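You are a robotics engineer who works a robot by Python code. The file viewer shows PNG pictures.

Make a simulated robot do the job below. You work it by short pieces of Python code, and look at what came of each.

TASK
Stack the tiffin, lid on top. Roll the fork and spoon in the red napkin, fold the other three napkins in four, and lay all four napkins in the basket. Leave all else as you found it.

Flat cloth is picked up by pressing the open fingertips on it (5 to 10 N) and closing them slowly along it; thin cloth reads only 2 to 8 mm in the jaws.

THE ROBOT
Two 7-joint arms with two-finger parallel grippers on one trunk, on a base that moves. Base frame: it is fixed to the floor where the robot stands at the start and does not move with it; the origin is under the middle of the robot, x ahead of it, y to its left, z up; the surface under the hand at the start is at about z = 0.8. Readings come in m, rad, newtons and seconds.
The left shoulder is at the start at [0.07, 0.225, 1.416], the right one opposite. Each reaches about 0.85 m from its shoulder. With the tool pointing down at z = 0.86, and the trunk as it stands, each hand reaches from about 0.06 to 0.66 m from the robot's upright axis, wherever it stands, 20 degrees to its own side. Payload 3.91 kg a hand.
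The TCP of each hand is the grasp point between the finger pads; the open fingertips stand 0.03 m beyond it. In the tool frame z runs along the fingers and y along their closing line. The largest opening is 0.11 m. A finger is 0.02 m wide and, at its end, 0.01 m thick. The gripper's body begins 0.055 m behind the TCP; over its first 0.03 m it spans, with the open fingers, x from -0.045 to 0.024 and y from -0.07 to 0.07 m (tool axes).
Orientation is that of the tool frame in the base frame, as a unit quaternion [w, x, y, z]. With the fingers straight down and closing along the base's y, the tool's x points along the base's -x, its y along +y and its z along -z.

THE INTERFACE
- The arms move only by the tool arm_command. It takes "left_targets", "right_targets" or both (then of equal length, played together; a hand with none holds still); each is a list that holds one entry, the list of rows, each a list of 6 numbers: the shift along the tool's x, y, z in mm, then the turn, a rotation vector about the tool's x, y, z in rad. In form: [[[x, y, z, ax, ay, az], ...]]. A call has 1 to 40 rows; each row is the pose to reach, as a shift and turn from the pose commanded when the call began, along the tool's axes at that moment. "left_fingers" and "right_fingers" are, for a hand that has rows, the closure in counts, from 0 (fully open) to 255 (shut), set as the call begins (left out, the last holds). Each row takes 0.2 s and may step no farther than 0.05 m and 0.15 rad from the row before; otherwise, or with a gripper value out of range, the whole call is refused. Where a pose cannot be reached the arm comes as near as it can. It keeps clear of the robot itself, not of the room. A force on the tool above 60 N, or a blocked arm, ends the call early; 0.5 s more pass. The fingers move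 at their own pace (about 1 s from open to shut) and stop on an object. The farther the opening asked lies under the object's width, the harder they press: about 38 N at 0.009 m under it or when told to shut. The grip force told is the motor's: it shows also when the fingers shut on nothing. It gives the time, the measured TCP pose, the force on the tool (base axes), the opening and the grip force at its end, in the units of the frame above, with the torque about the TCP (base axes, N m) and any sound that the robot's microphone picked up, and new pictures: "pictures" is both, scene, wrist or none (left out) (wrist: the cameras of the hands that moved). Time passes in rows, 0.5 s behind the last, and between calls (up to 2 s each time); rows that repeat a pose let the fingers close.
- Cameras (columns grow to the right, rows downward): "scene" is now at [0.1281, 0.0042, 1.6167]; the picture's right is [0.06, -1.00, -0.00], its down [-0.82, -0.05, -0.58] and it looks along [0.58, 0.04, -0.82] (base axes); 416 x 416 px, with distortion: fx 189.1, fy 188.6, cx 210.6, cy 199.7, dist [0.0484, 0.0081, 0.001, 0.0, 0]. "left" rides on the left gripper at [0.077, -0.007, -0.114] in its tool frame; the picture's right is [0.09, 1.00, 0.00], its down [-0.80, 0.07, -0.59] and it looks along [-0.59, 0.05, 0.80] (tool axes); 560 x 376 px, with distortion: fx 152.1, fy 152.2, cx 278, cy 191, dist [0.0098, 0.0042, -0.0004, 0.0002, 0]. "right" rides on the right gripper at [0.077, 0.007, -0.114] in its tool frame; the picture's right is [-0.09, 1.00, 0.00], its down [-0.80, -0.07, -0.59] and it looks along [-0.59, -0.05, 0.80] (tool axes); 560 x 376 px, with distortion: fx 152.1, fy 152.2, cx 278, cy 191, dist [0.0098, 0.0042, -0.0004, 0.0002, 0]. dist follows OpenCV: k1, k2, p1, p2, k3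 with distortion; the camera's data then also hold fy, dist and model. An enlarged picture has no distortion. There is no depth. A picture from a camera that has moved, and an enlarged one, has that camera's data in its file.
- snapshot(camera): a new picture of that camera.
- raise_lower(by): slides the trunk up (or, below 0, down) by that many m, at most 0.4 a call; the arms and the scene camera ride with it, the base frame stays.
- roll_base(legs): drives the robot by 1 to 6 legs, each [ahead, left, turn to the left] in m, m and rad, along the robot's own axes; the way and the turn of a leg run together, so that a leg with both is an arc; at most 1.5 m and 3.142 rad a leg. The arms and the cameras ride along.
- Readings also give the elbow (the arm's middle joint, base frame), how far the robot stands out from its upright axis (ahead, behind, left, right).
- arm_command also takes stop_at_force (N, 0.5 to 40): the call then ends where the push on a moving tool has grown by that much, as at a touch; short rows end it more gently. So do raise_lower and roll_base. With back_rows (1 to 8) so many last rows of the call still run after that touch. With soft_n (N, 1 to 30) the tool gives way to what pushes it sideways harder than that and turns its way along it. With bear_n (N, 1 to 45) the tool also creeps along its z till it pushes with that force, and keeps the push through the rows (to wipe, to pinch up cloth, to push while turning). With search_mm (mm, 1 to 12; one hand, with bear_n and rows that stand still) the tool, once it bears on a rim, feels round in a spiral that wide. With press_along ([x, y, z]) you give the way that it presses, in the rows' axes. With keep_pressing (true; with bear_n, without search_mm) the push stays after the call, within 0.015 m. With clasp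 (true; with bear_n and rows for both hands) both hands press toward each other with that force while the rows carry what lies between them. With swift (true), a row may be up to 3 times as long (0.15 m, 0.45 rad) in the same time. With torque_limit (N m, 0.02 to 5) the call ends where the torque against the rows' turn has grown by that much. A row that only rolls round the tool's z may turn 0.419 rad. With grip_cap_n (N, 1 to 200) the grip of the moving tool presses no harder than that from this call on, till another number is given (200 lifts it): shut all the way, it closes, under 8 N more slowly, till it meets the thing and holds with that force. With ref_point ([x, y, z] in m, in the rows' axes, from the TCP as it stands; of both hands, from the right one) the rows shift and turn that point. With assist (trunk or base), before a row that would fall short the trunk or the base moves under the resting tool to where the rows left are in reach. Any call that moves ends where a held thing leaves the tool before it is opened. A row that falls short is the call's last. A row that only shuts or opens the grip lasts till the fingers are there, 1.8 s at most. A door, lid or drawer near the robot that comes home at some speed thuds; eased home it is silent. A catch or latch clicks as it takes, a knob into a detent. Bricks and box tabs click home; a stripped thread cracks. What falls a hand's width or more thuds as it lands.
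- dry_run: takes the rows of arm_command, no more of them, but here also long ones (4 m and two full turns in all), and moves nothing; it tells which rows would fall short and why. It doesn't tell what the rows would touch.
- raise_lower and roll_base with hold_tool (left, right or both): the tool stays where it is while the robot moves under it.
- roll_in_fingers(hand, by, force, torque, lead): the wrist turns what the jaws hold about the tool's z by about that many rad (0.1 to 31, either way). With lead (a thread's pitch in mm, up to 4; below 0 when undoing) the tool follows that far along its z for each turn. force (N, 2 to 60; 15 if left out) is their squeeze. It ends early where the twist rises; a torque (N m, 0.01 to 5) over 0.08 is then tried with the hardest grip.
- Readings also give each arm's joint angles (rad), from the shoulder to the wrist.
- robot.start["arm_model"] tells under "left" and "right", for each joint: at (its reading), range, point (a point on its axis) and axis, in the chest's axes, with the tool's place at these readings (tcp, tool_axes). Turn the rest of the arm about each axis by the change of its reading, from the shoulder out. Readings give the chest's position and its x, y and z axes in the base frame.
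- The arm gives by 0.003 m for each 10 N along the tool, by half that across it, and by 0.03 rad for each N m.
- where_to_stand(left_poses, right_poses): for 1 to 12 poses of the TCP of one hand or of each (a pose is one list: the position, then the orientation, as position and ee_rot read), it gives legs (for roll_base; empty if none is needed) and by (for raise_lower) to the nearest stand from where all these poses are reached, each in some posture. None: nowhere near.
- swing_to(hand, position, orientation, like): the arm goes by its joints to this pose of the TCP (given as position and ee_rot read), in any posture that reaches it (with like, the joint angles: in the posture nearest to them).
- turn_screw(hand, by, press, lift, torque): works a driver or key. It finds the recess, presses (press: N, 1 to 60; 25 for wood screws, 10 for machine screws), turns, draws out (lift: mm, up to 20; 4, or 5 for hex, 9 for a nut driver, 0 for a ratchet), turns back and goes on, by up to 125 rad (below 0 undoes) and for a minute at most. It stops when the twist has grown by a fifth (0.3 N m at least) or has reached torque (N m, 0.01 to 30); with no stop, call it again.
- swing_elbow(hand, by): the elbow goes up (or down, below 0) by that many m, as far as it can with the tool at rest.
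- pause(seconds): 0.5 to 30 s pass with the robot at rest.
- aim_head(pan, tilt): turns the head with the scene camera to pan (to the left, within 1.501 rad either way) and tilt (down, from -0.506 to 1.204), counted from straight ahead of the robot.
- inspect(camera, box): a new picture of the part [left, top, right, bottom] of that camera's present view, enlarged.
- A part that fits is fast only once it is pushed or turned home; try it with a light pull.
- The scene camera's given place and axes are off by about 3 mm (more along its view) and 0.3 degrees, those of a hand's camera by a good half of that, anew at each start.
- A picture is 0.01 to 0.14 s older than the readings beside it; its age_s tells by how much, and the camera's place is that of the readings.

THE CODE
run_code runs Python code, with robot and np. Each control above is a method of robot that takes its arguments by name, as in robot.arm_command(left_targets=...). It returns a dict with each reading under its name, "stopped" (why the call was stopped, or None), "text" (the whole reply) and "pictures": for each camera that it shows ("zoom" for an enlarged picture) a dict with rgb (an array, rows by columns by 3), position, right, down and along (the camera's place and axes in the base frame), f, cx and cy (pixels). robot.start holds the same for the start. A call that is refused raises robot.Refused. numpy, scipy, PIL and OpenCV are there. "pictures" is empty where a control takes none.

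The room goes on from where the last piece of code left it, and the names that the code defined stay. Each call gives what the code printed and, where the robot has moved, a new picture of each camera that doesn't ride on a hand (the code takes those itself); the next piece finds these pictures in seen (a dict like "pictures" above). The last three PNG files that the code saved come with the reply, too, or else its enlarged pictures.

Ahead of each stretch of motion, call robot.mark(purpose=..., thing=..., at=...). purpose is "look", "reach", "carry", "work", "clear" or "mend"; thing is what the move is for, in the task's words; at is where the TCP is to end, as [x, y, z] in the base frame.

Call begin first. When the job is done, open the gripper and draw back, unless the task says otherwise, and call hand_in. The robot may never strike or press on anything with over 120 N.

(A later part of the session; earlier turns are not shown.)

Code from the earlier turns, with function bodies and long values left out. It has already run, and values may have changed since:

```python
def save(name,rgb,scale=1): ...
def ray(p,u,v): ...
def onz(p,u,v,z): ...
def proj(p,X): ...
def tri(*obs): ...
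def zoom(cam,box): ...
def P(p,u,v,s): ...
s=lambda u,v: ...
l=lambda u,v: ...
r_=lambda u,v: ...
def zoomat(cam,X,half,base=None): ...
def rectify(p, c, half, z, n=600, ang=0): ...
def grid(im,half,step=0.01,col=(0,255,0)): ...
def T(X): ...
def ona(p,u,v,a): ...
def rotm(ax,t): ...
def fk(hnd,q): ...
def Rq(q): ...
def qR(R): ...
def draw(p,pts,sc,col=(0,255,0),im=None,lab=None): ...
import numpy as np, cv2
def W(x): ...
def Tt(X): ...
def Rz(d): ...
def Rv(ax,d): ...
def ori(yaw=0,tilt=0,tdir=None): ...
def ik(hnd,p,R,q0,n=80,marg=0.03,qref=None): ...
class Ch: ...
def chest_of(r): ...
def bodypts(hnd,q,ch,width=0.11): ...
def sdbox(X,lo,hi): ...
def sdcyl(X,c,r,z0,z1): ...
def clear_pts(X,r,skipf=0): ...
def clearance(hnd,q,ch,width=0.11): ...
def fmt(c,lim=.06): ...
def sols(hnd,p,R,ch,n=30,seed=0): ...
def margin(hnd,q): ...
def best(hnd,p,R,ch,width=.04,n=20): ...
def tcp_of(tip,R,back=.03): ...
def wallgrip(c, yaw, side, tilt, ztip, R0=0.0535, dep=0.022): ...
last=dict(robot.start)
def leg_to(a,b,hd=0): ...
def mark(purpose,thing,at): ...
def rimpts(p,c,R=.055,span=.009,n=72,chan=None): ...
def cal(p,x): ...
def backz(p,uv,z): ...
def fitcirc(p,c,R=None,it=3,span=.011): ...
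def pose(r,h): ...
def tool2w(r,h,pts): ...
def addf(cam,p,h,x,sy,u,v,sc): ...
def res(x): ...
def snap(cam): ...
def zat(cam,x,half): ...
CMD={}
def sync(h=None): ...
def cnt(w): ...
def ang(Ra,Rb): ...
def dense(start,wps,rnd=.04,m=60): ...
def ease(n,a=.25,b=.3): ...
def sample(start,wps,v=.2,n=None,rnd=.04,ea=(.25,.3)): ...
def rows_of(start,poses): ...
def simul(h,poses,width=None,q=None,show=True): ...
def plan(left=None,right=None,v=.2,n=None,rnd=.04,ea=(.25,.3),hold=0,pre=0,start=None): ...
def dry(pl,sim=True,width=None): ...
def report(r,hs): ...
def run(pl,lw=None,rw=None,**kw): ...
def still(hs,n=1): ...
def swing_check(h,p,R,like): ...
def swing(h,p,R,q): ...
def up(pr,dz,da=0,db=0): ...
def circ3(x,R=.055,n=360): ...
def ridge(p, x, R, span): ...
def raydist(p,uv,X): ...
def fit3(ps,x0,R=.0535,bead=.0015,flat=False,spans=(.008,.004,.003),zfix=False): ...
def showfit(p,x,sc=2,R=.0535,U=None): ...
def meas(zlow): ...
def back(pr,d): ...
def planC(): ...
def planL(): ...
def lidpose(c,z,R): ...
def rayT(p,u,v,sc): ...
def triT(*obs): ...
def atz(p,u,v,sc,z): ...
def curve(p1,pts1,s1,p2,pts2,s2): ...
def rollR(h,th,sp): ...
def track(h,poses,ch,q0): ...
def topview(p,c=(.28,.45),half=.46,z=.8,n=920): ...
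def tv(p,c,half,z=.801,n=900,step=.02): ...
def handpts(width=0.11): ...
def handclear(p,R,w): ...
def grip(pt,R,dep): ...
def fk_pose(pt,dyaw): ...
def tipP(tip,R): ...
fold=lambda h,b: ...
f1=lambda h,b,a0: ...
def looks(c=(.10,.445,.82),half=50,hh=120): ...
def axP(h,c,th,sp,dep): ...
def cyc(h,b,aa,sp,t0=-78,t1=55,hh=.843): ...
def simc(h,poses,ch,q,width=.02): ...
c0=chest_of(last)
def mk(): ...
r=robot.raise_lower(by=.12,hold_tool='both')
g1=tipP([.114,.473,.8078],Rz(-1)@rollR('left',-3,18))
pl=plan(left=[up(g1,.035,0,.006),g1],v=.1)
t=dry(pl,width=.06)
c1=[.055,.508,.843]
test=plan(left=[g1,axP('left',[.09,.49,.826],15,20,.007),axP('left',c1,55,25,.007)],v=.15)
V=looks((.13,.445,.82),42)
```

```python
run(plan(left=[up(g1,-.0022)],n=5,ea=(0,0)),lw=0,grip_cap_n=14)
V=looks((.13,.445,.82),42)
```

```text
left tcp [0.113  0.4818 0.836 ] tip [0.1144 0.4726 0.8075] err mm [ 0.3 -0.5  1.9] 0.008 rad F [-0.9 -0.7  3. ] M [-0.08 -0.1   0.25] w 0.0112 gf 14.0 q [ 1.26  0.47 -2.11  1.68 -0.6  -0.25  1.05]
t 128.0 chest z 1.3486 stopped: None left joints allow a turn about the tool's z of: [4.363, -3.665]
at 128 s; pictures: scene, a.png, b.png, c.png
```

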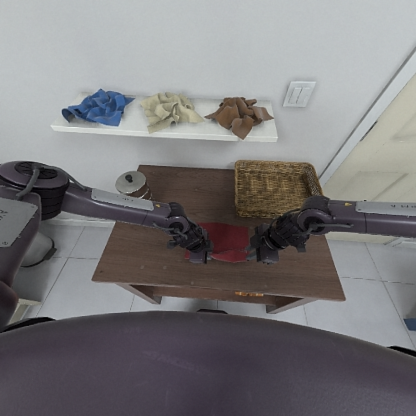

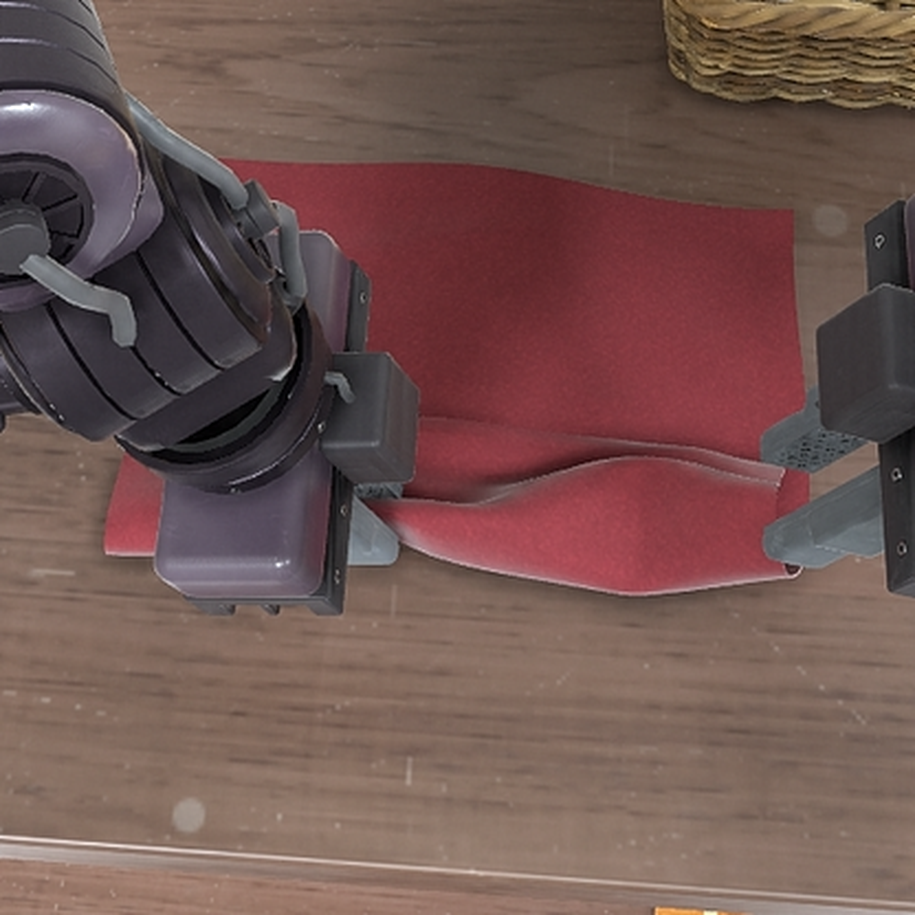

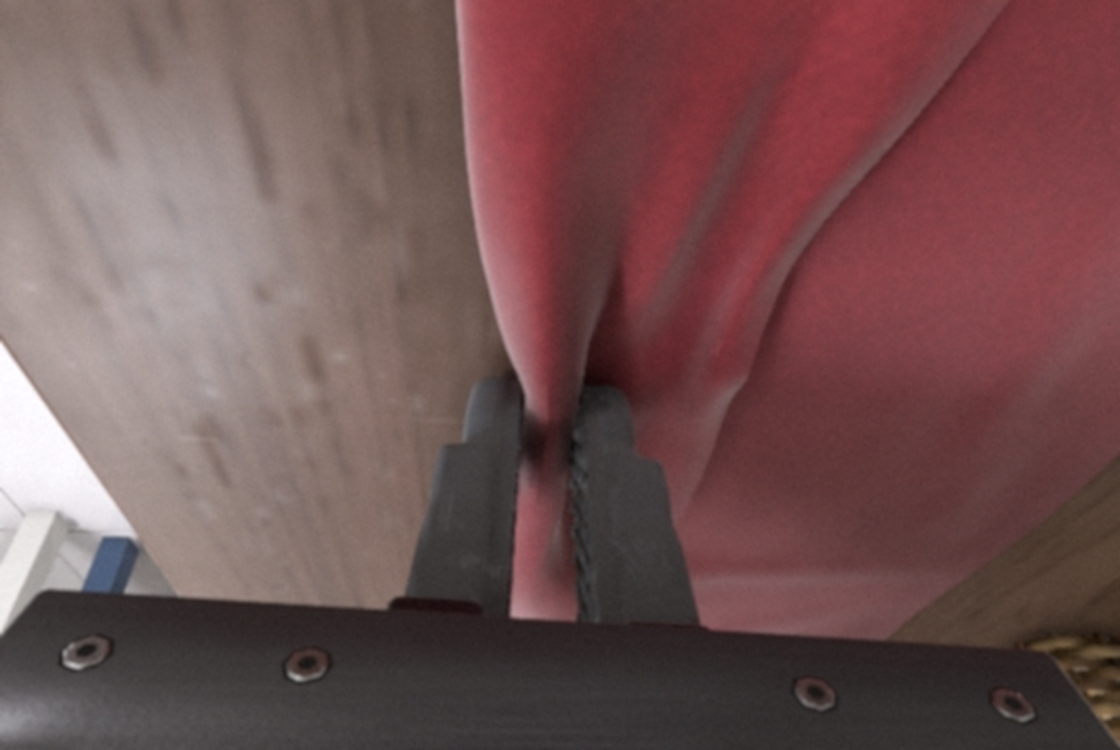

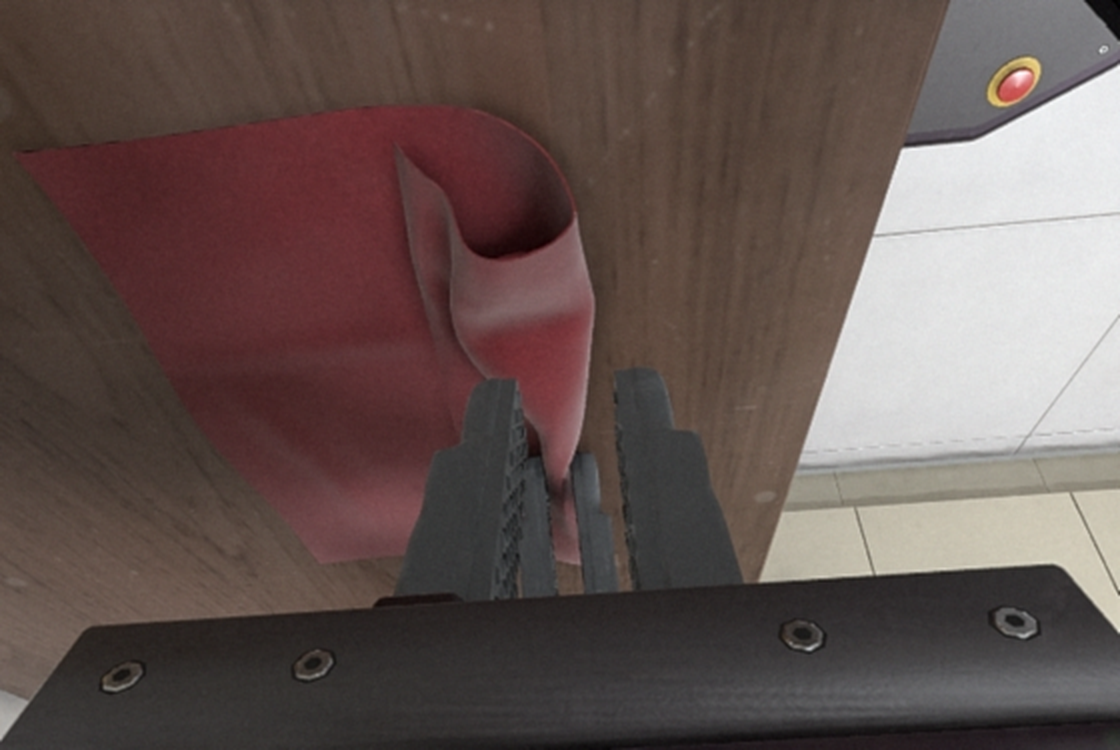

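```python
sync('left')
c1=np.array([.058,.505,.838])
pl=plan(left=[axP('left',[.104,.48,.823],8,18,.008),axP('left',[.08,.494,.831],32,19,.008),axP('left',c1,57,20,.008)],
        right=[axP('right',[.05,.36,.9],-25,26,0),axP('right',[.02,.39,.87],-55,28,-.02),axP('right',[.058,.43,.84],-76,28,-.065)],n=22,rnd=.03)
t=dry(pl,width=.03); assert 'every' in t
mark('work','red napkin',pl['left'][-1][0])
run(pl,rw=.046)
V=looks((.10,.47,.82),42)
```

```text
sim left 22 rows err 0.0002 margin 0.20 {'table': 0.005} q [ 1.18  0.03 -2.37  0.78 -1.09  1.22  0.92]
 sim right 22 rows err 0.0002 margin 0.03 {'table': 0.029} q [ 0.24  0.61 -2.11  1.58  1.44 -0.07 -0.82]
 dry: every row is in reach
left tcp [0.0754 0.5127 0.8479] tip [0.0517 0.5025 0.8325] err mm [ 0.   0.2 -1.4] 0.003 rad F [1.1 2.7 3.6] M [-0.07 -0.49  0.35] w 0.002 gf 15.7 q [ 1.18  0.04 -2.35  0.8  -1.1   1.19  0.91]
right tcp [-0.024   0.3855  0.8619] tip [0.0017 0.3996 0.8554] err mm [-0.6  0.1  1.6] 0.009 rad F [ 4.2 -0.4  1.8] M [0.09 0.55 0.08] w 0.046 gf 0.1 q [ 0.06  0.68 -1.84  1.64  1.27  0.07 -0.9 ]
t 133.4 chest z 1.3475 stopped: None left joints allow a turn about the tool's z of: [4.363, -2.443] right joints allow a turn about the tool's z of: [4.887, -2.094]
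at 133 s; pictures: scene, a.png, b.png, c.png
```

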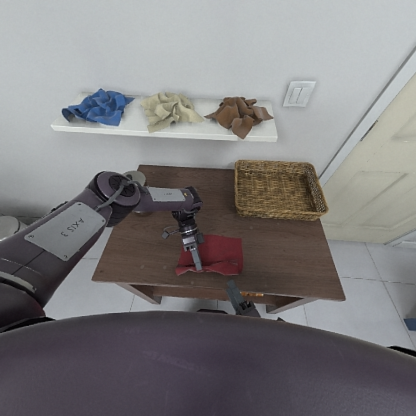

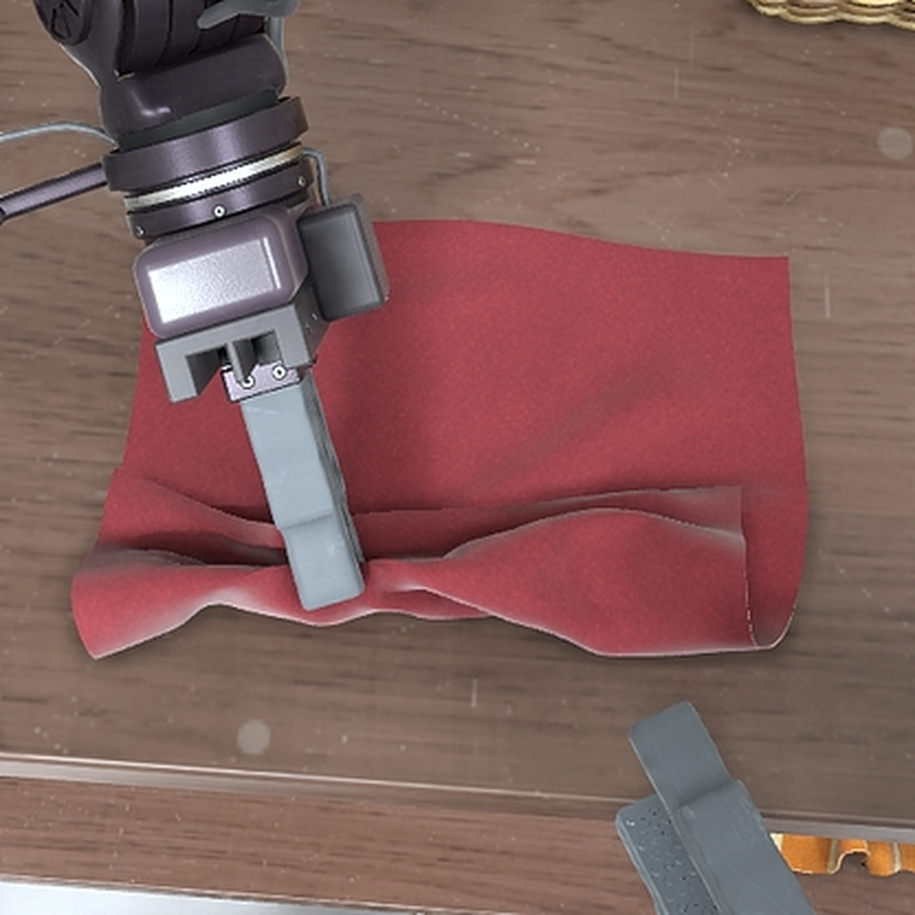

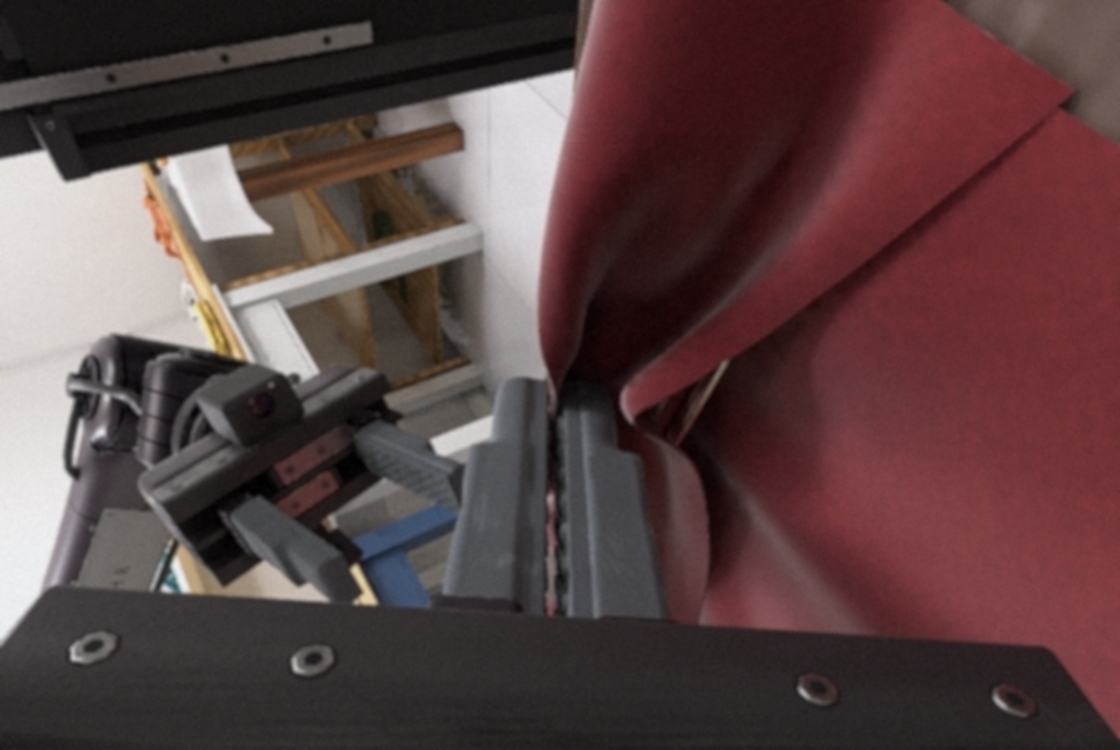

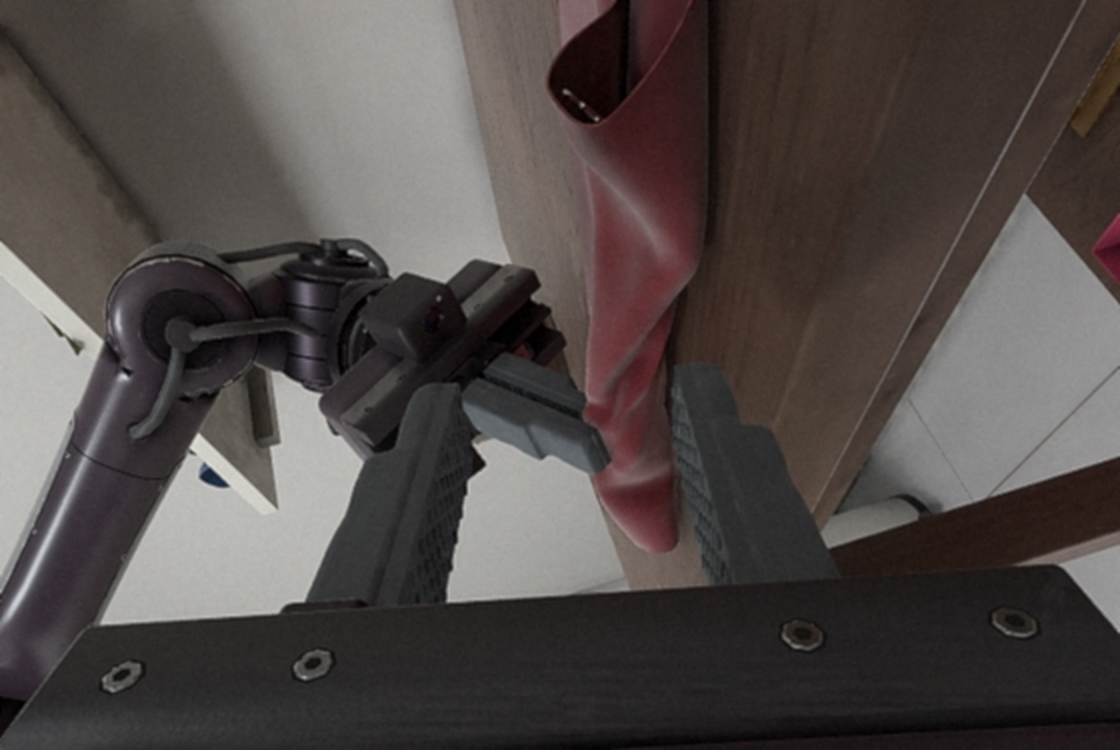

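```python
save('a.png',tv(V[0],(.11,.47),.15,z=.812)); save('b.png',snap('left')['rgb'],2.4); save('c.png',snap('right')['rgb'],2.4)
```

```text
at 133 s; pictures: a.png, b.png, c.png
```

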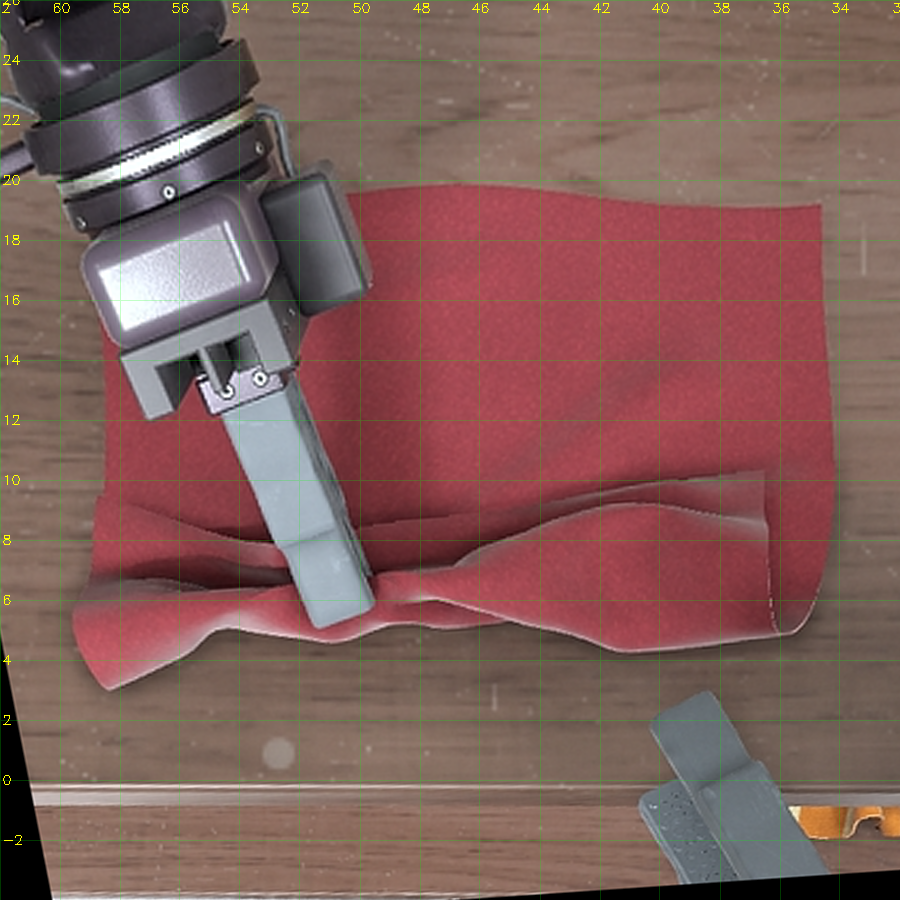

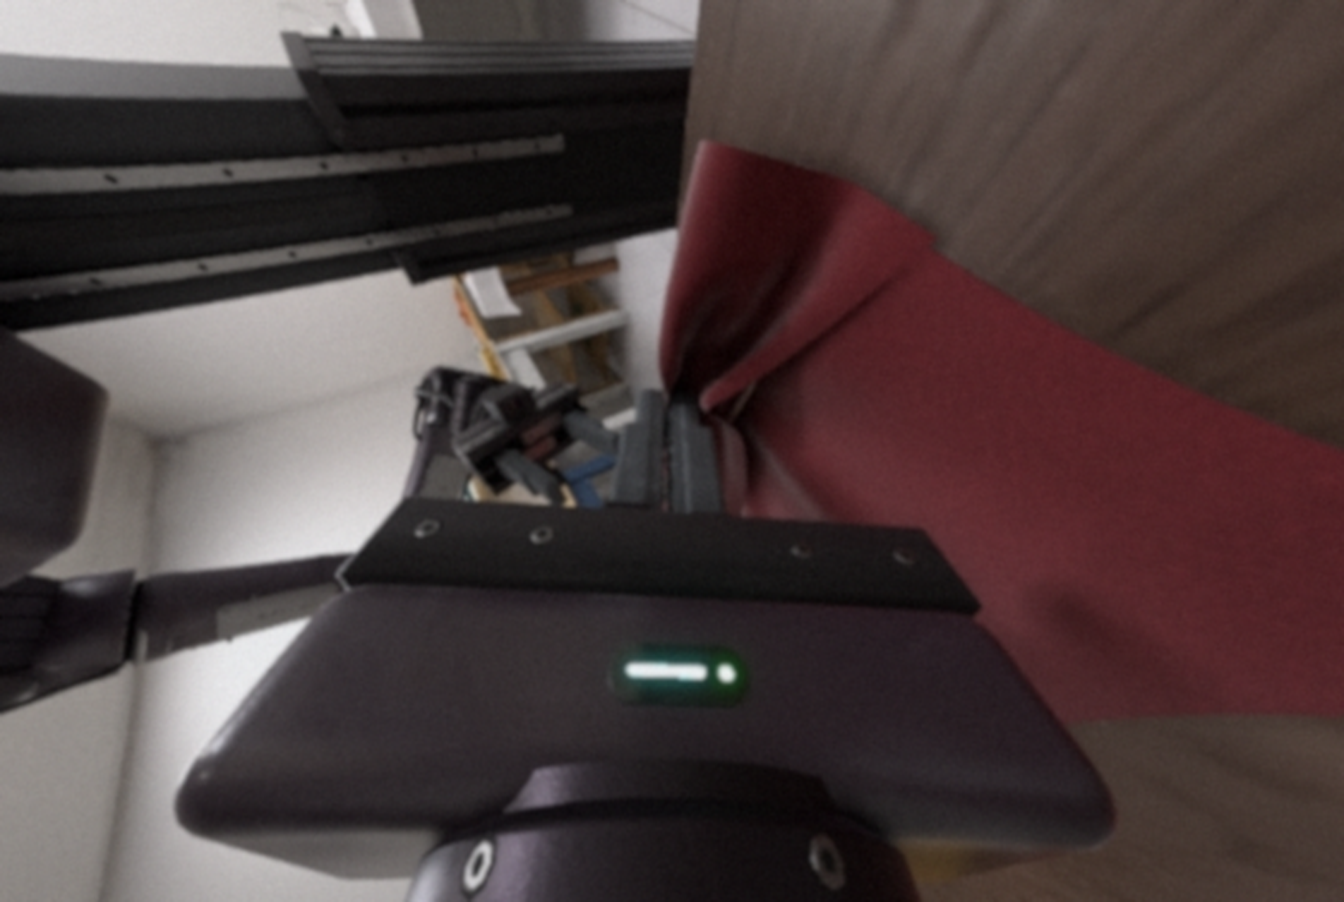

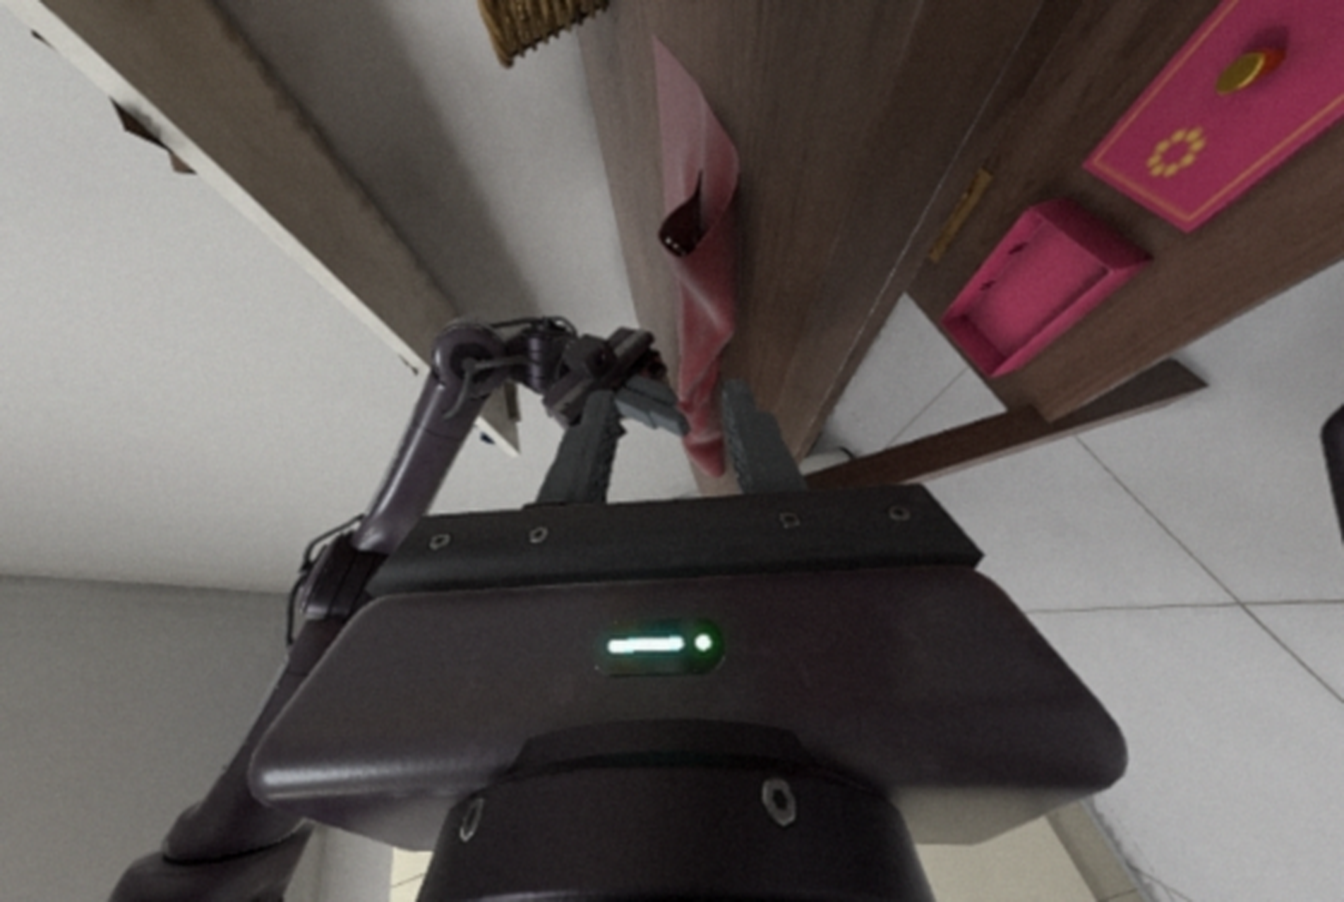

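```python
eL=tipP([.2025-.018,.535,.8055],rollR('left',0,0)); eR=tipP([.196-.018,.41,.8055],rollR('right',0,0))
pl0=plan(left=[tipP([.072,.503,.823],rollR('left',35,18))],right=[tipP([.02,.37,.885],rollR('right',-45,24))],v=.12); t=dry(pl0); assert 'every' in t
mark('mend','red napkin',pl0['left'][-1][0])
run(pl0,rw=.033)
run(still(['left']),lw=.033)
pl=plan(left=[back(CMD['left'],.03),up(eL,.06,-.02),up(eL,.012)],right=[tipP([.10,.385,.89],rollR('right',-15,10)),up(eR,.06,-.02),up(eR,.012)],v=.18); t=dry(pl); assert 'every' in t
run(pl)
V=looks((.11,.47,.82),42); save('a.png',np.hstack([cv2.resize(V[0]['rgb'],(900,900),interpolation=cv2.INTER_CUBIC),tv(V[0],(.11,.47),.15,z=.803)]))
```

```text
sim left 10 rows err 0.0001 margin 0.23 {'table': 0.015} q [ 1.23  0.33 -2.05  1.23 -1.    0.56  1.02]
 sim right 10 rows err 0.0002 margin 0.22 {'table': 0.023} q [ 0.26  1.03 -1.77  2.19  0.81 -0.52 -0.7 ]
 dry: every row is in reach
left tcp [0.0879 0.5133 0.8454] tip [0.0715 0.5041 0.822 ] err mm [-0.4  1.  -1. ] 0.004 rad F [-0.6  2.6  1.6] M [-0.5  -0.23  0.31] w 0.002 gf 16.1 q [ 1.24  0.34 -2.05  1.25 -0.99  0.55  1.03]
right tcp [0.0007 0.3587 0.9057] tip [0.02   0.3711 0.8864] err mm [0.  0.9 1.3] 0.007 rad F [2.4 0.2 0.7] M [ 0.01  0.44 -0.04] w 0.0329 gf 0.1 q [ 0.17  1.03 -1.69  2.19  0.8  -0.5  -0.73]
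t 136.6 chest z 1.348 stopped: None left joints allow a turn about the tool's z of: [4.363, -2.269] right joints allow a turn about the tool's z of: [3.84, -2.443]
left tcp [0.0879 0.5125 0.8458] tip [0.0715 0.5033 0.8225] err mm [-0.4  0.3 -0.6] 0.005 rad F [-0.1  3.1  1.1] M [-0.51 -0.1   0.24] w 0.033 gf 0.1 q [ 1.24  0.33 -2.05  1.25 -1.    0.55  1.03]
t 137.6 chest z 1.348 stopped: None left joints allow a turn about the tool's z of: [4.363, -2.269]
 sim left 13 rows err 0.0001 margin 0.43 {'table': 0.015} q [ 1.38  0.28 -2.14  1.39 -0.93 -0.07  1.13]
 sim right 13 rows err 0.0001 margin 0.03 {'table': 0.017, 'basket': 0.051} q [ 0.92  0.27 -1.4   1.23 -1.31 -0.57  0.83]
 dry: every row is in reach
left tcp [0.185  0.5351 0.8467] tip [0.185  0.5352 0.8167] err mm [ 0.5  0.1 -0.8] 0.005 rad F [-0.5  0.1  1.2] M [-0.25 -0.08  0.06] w 0.033 gf 0.1 q [ 1.39  0.28 -2.14  1.42 -0.93 -0.08  1.15]
right tcp [0.1777 0.4109 0.8489] tip [0.1777 0.411  0.8189] err mm [-0.3  0.9  1.4] 0.006 rad F [0.7 0.1 0.9] M [-0.02  0.09  0.08] w 0.0329 gf 0.0 q [ 0.98  0.29 -1.5   1.28 -1.28 -0.5   0.9 ]
t 141.2 chest z 1.347 stopped: None left joints allow a turn about the tool's z of: [4.363, -2.269] right joints allow a turn about the tool's z of: [2.269, -2.793]
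at 141 s; pictures: scene, b.png, c.png, a.png
```

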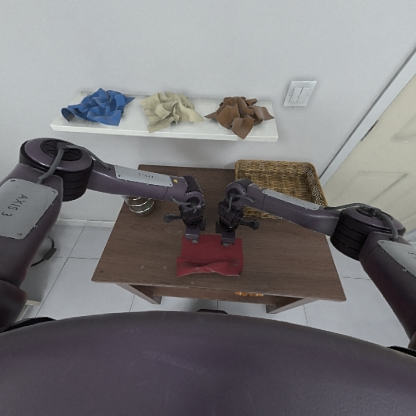

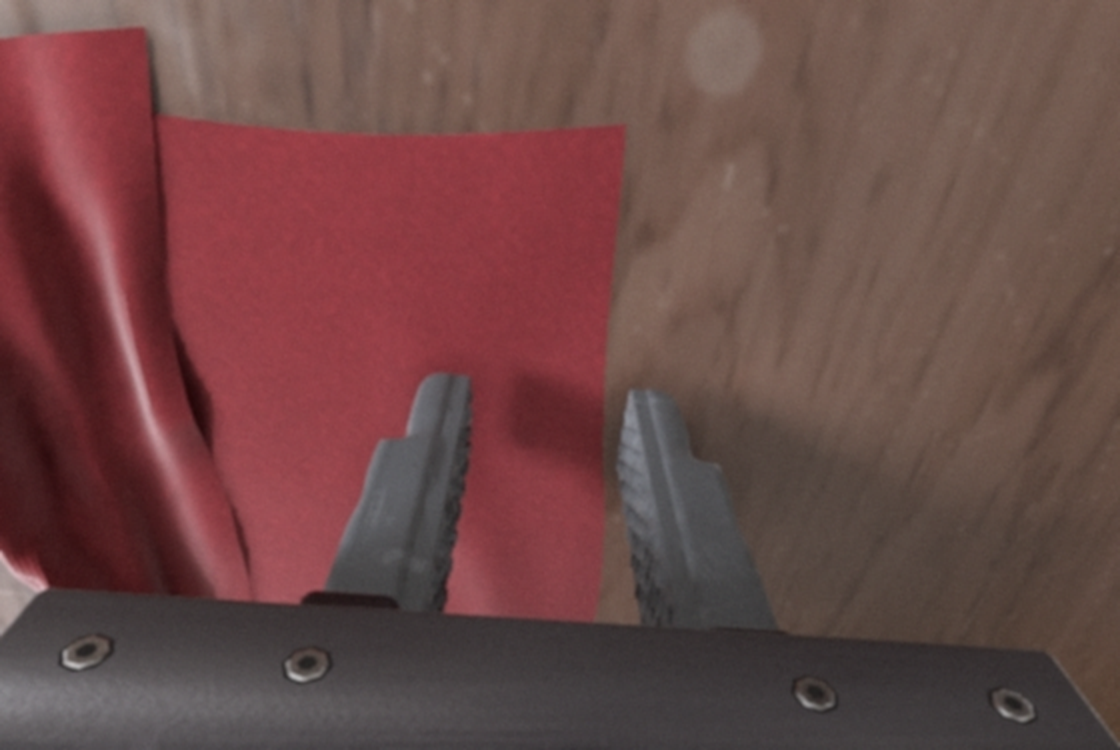

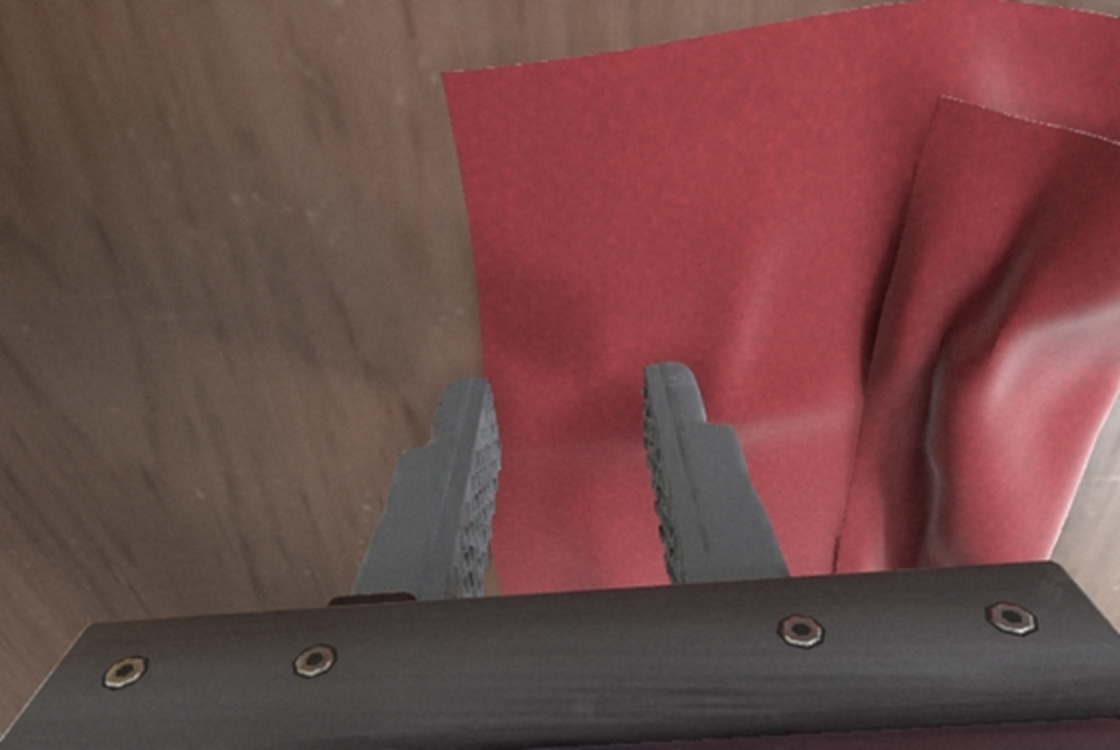

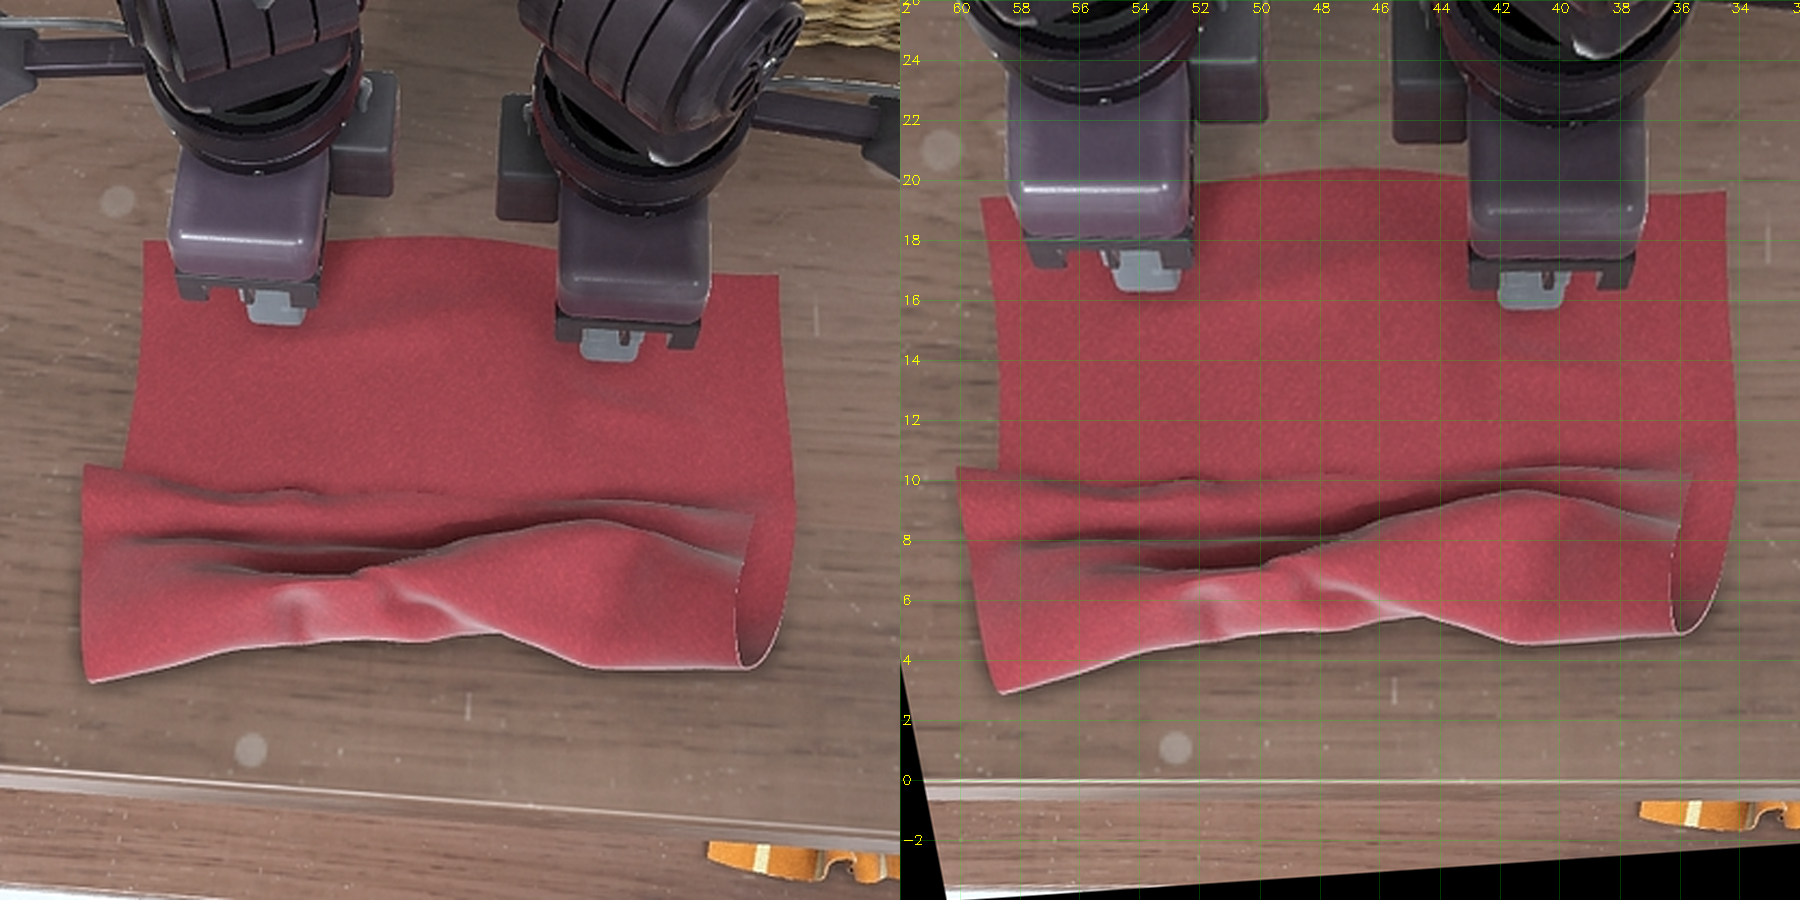

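```python
def pinch(hs,cap=18,n=7):
    run(still(hs,4),bear_n=n,keep_pressing=True)
    return run(still(hs,6),bear_n=n,grip_cap_n=cap,**{h[0]+'w':0 for h in hs})
eL=tipP([.1805,.535,.803],rollR('left',0,0)); eR=tipP([.1815,.41,.8025],rollR('right',0,0))
mark('work','red napkin',eL[0])
run(plan(left=[eL],right=[eR],n=2))
pinch(['left','right'])
V=looks((.11,.47,.82),42); save('a.png',np.hstack([cv2.resize(V[0]['rgb'],(900,900),interpolation=cv2.INTER_CUBIC),tv(V[0],(.11,.47),.15,z=.803)]))
```

```text
left tcp [0.1804 0.5357 0.8324] tip [0.1804 0.5357 0.8024] err mm [-0.1  0.7 -0.6] 0.005 rad F [ 0.  -1.2  0.7] M [ 0.09 -0.03  0.08] w 0.033 gf 0.1 q [ 1.36  0.28 -2.15  1.39 -0.91 -0.1   1.14]
right tcp [0.1812 0.4109 0.8339] tip [0.1811 0.411  0.8039] err mm [-0.3  0.9  1.4] 0.006 rad F [ 0.8 -0.5  1.5] M [0.05 0.11 0.06] w 0.0329 gf 0.0 q [ 0.97  0.27 -1.51  1.22 -1.24 -0.5   0.85]
t 142.1 chest z 1.347 stopped: None left joints allow a turn about the tool's z of: [4.363, -5.061] right joints allow a turn about the tool's z of: [2.618, -2.967]
left tcp [0.1804 0.5356 0.8312] tip [0.1804 0.5356 0.8012] err mm [-0.1  0.6 -1.8] 0.005 rad F [-1.4 -0.4  7.8] M [ 0.19 -0.17  0.07] w 0.0329 gf 0.1 q [ 1.36  0.27 -2.15  1.38 -0.91 -0.1   1.13]
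right tcp [0.1807 0.4109 0.8313] tip [0.1807 0.411  0.8013] err mm [-0.8  0.9 -1.2] 0.005 rad F [ 1.8 -0.1  5.4] M [0.12 0.27 0.07] w 0.0329 gf 0.1 q [ 0.97  0.26 -1.52  1.21 -1.23 -0.5   0.84]
t 143.0 chest z 1.3472 stopped: None left joints allow a turn about the tool's z of: [2.967, -2.793] right joints allow a turn about the tool's z of: [2.793, -2.967]
  (synced left )
  (synced right )
left tcp [0.1805 0.5352 0.8313] tip [0.1806 0.5351 0.8013] err mm [ 0.1 -0.4  0.1] 0.007 rad F [-0.8 -0.8  5.8] M [-0.02 -0.12  0.06] w 0.006 gf 14.7 q [ 1.35  0.28 -2.15  1.39 -0.9  -0.1   1.13]
right tcp [0.1814 0.4114 0.8313] tip [0.1816 0.4116 0.8013] err mm [0.7 0.5 0. ] 0.008 rad F [ 1.7 -1.4  6. ] M [ 0.29  0.05 -0.09] w 0.002 gf 21.2 q [ 0.96  0.26 -1.51  1.22 -1.23 -0.5   0.85]
t 146.0 chest z 1.347 stopped: None left joints allow a turn about the tool's z of: [2.967, -2.793] right joints allow a turn about the tool's z of: [2.793, -2.967]
  (synced left )
  (synced right )
at 147 s; pictures: scene, b.png, c.png, a.png
```

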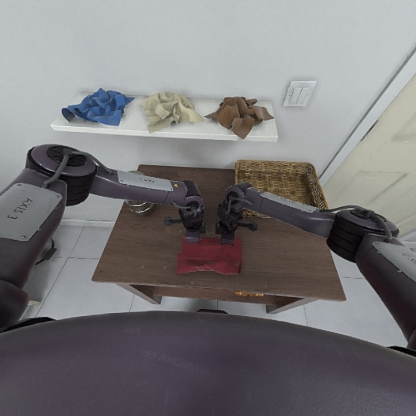

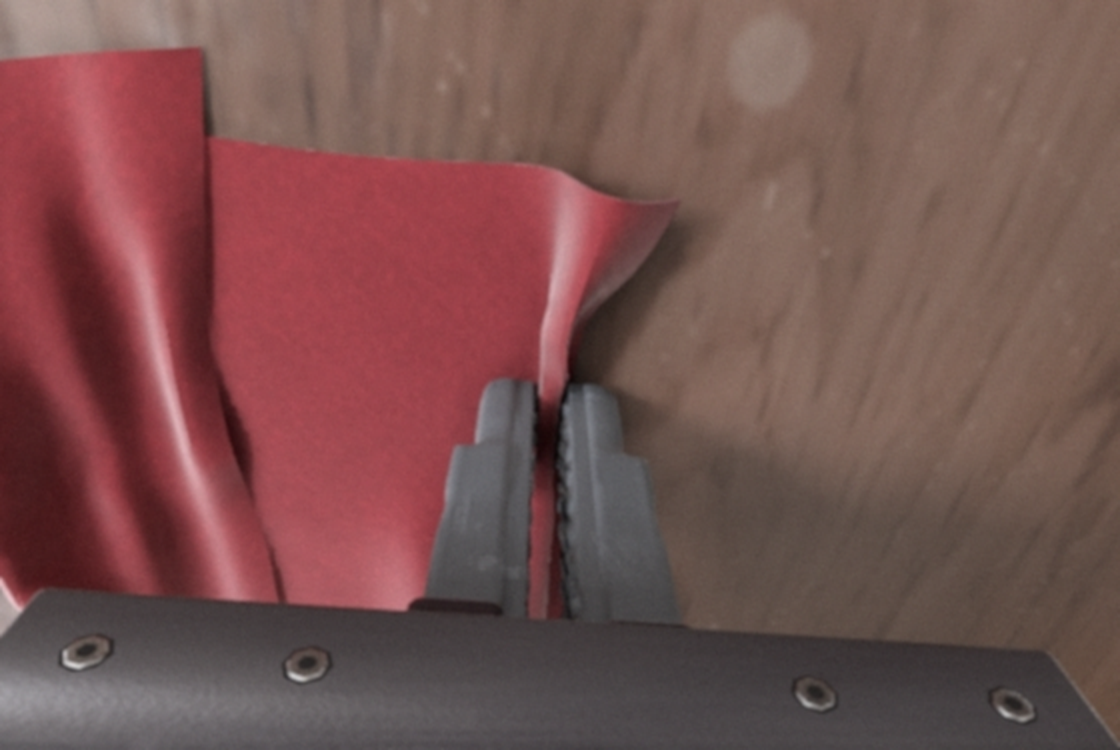

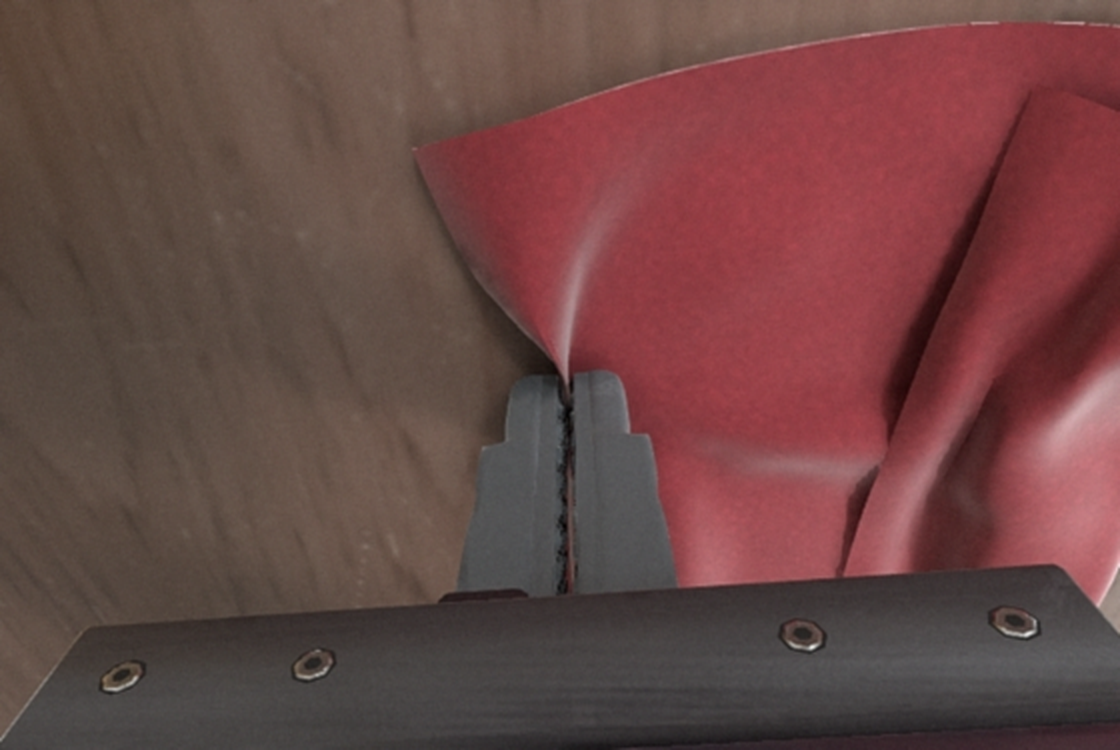

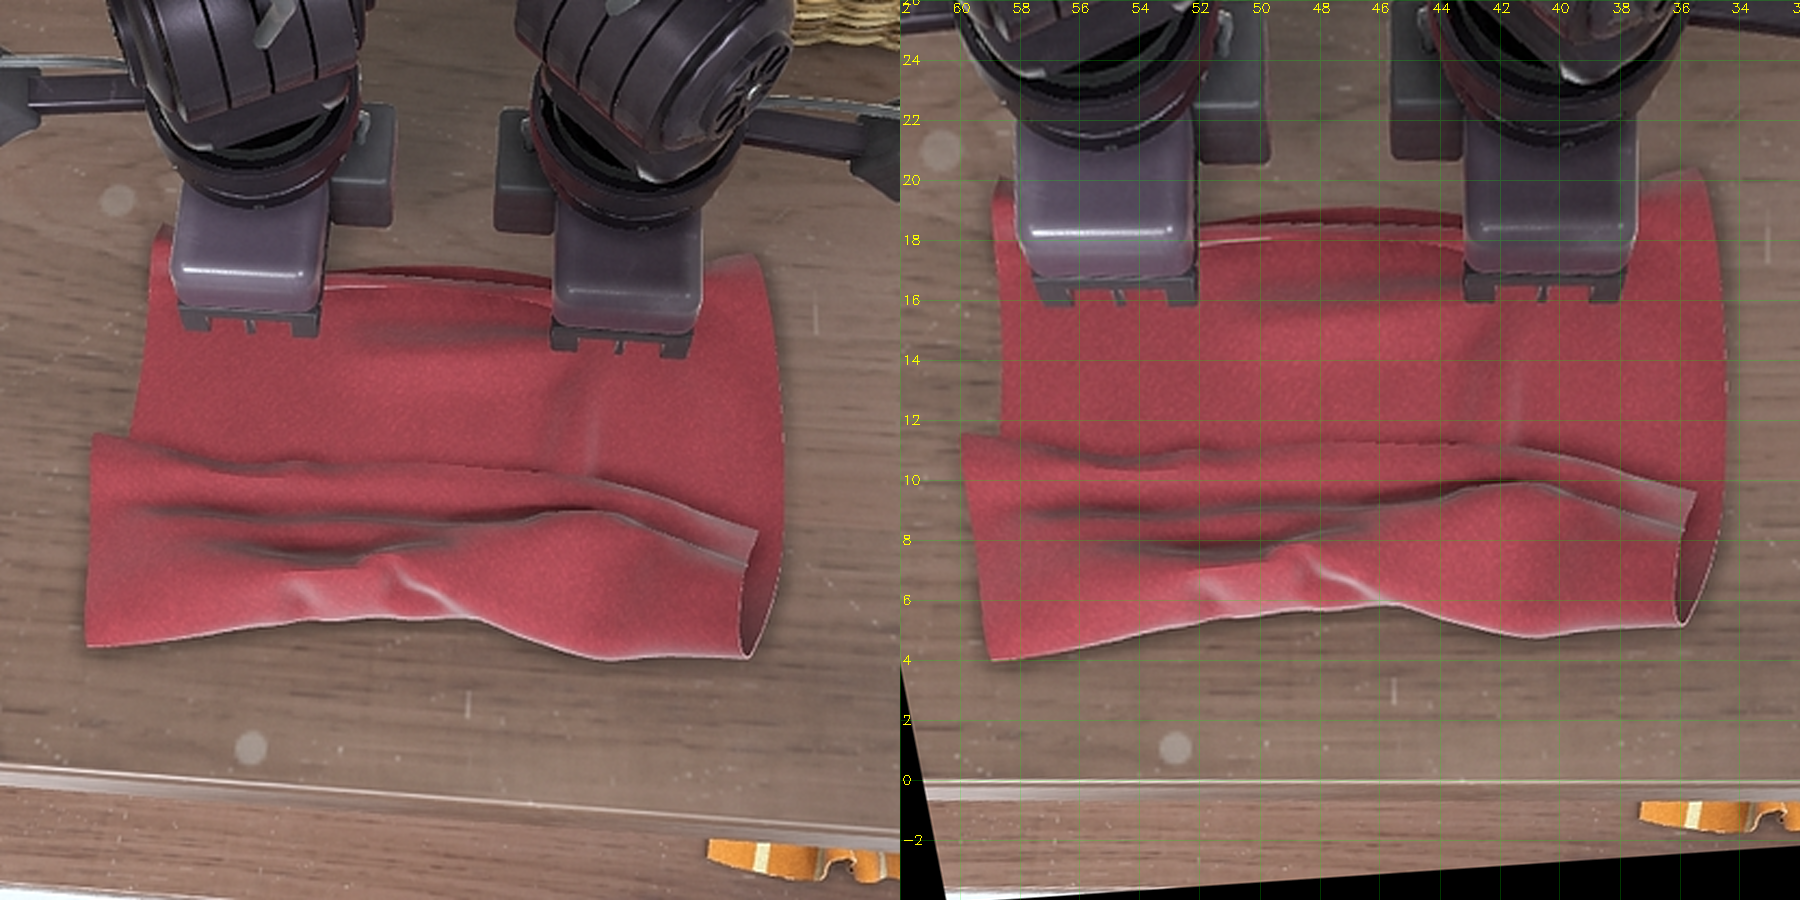

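```python
def wp(h,b,ae,ze): return [tipP([.172,b,.828],rollR(h,-3,2)),tipP([.125,b,.866],rollR(h,-15,6)),tipP([.07,b,.864],rollR(h,-32,10)),tipP([ae+.006,b,.838],rollR(h,-42,12))]
pl=plan(left=wp('left',.536,.034,.813),right=wp('right',.41,.04,.817),v=.1,rnd=.025); t=dry(pl); assert 'every' in t
run(pl,lw=0,rw=0,grip_cap_n=24)
V=looks((.08,.47,.82),42); save('a.png',np.hstack([cv2.resize(V[0]['rgb'],(900,900),interpolation=cv2.INTER_CUBIC),tv(V[0],(.09,.47),.15,z=.815)]))
```

```text
sim left 17 rows err 0.0002 margin 0.03 {'table': 0.007} q [ 0.92  0.59 -2.54  2.    1.14 -1.02 -0.33]
 sim right 17 rows err 0.0002 margin 0.03 {'table': 0.007, 'basket': 0.05} q [ 0.97  0.41 -2.54  1.94  1.07 -1.17 -0.19]
 dry: every row is in reach
left tcp [0.0201 0.5426 0.8588] tip [0.0396 0.5362 0.8369] err mm [-0.3  0.3 -1. ] 0.009 rad F [-1.2 -6.4 -0.7] M [ 0.07 -0.3   0.21] w 0.0019 gf 22.4 q [ 0.93  0.58 -2.55  2.    1.15 -1.02 -0.33]
right tcp [0.0261 0.4044 0.8578] tip [0.0456 0.4108 0.8359] err mm [-0.2  0.7 -2. ] 0.009 rad F [2.3 4.4 1.8] M [0.25 0.56 0.06] w 0.002 gf 22.7 q [ 1.    0.39 -2.57  1.95  1.05 -1.18 -0.14]
t 150.6 chest z 1.3472 stopped: None left joints allow a turn about the tool's z of: [2.618, -3.84] right joints allow a turn about the tool's z of: [4.712, -2.793]
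at 151 s; pictures: scene, b.png, c.png, a.png
```

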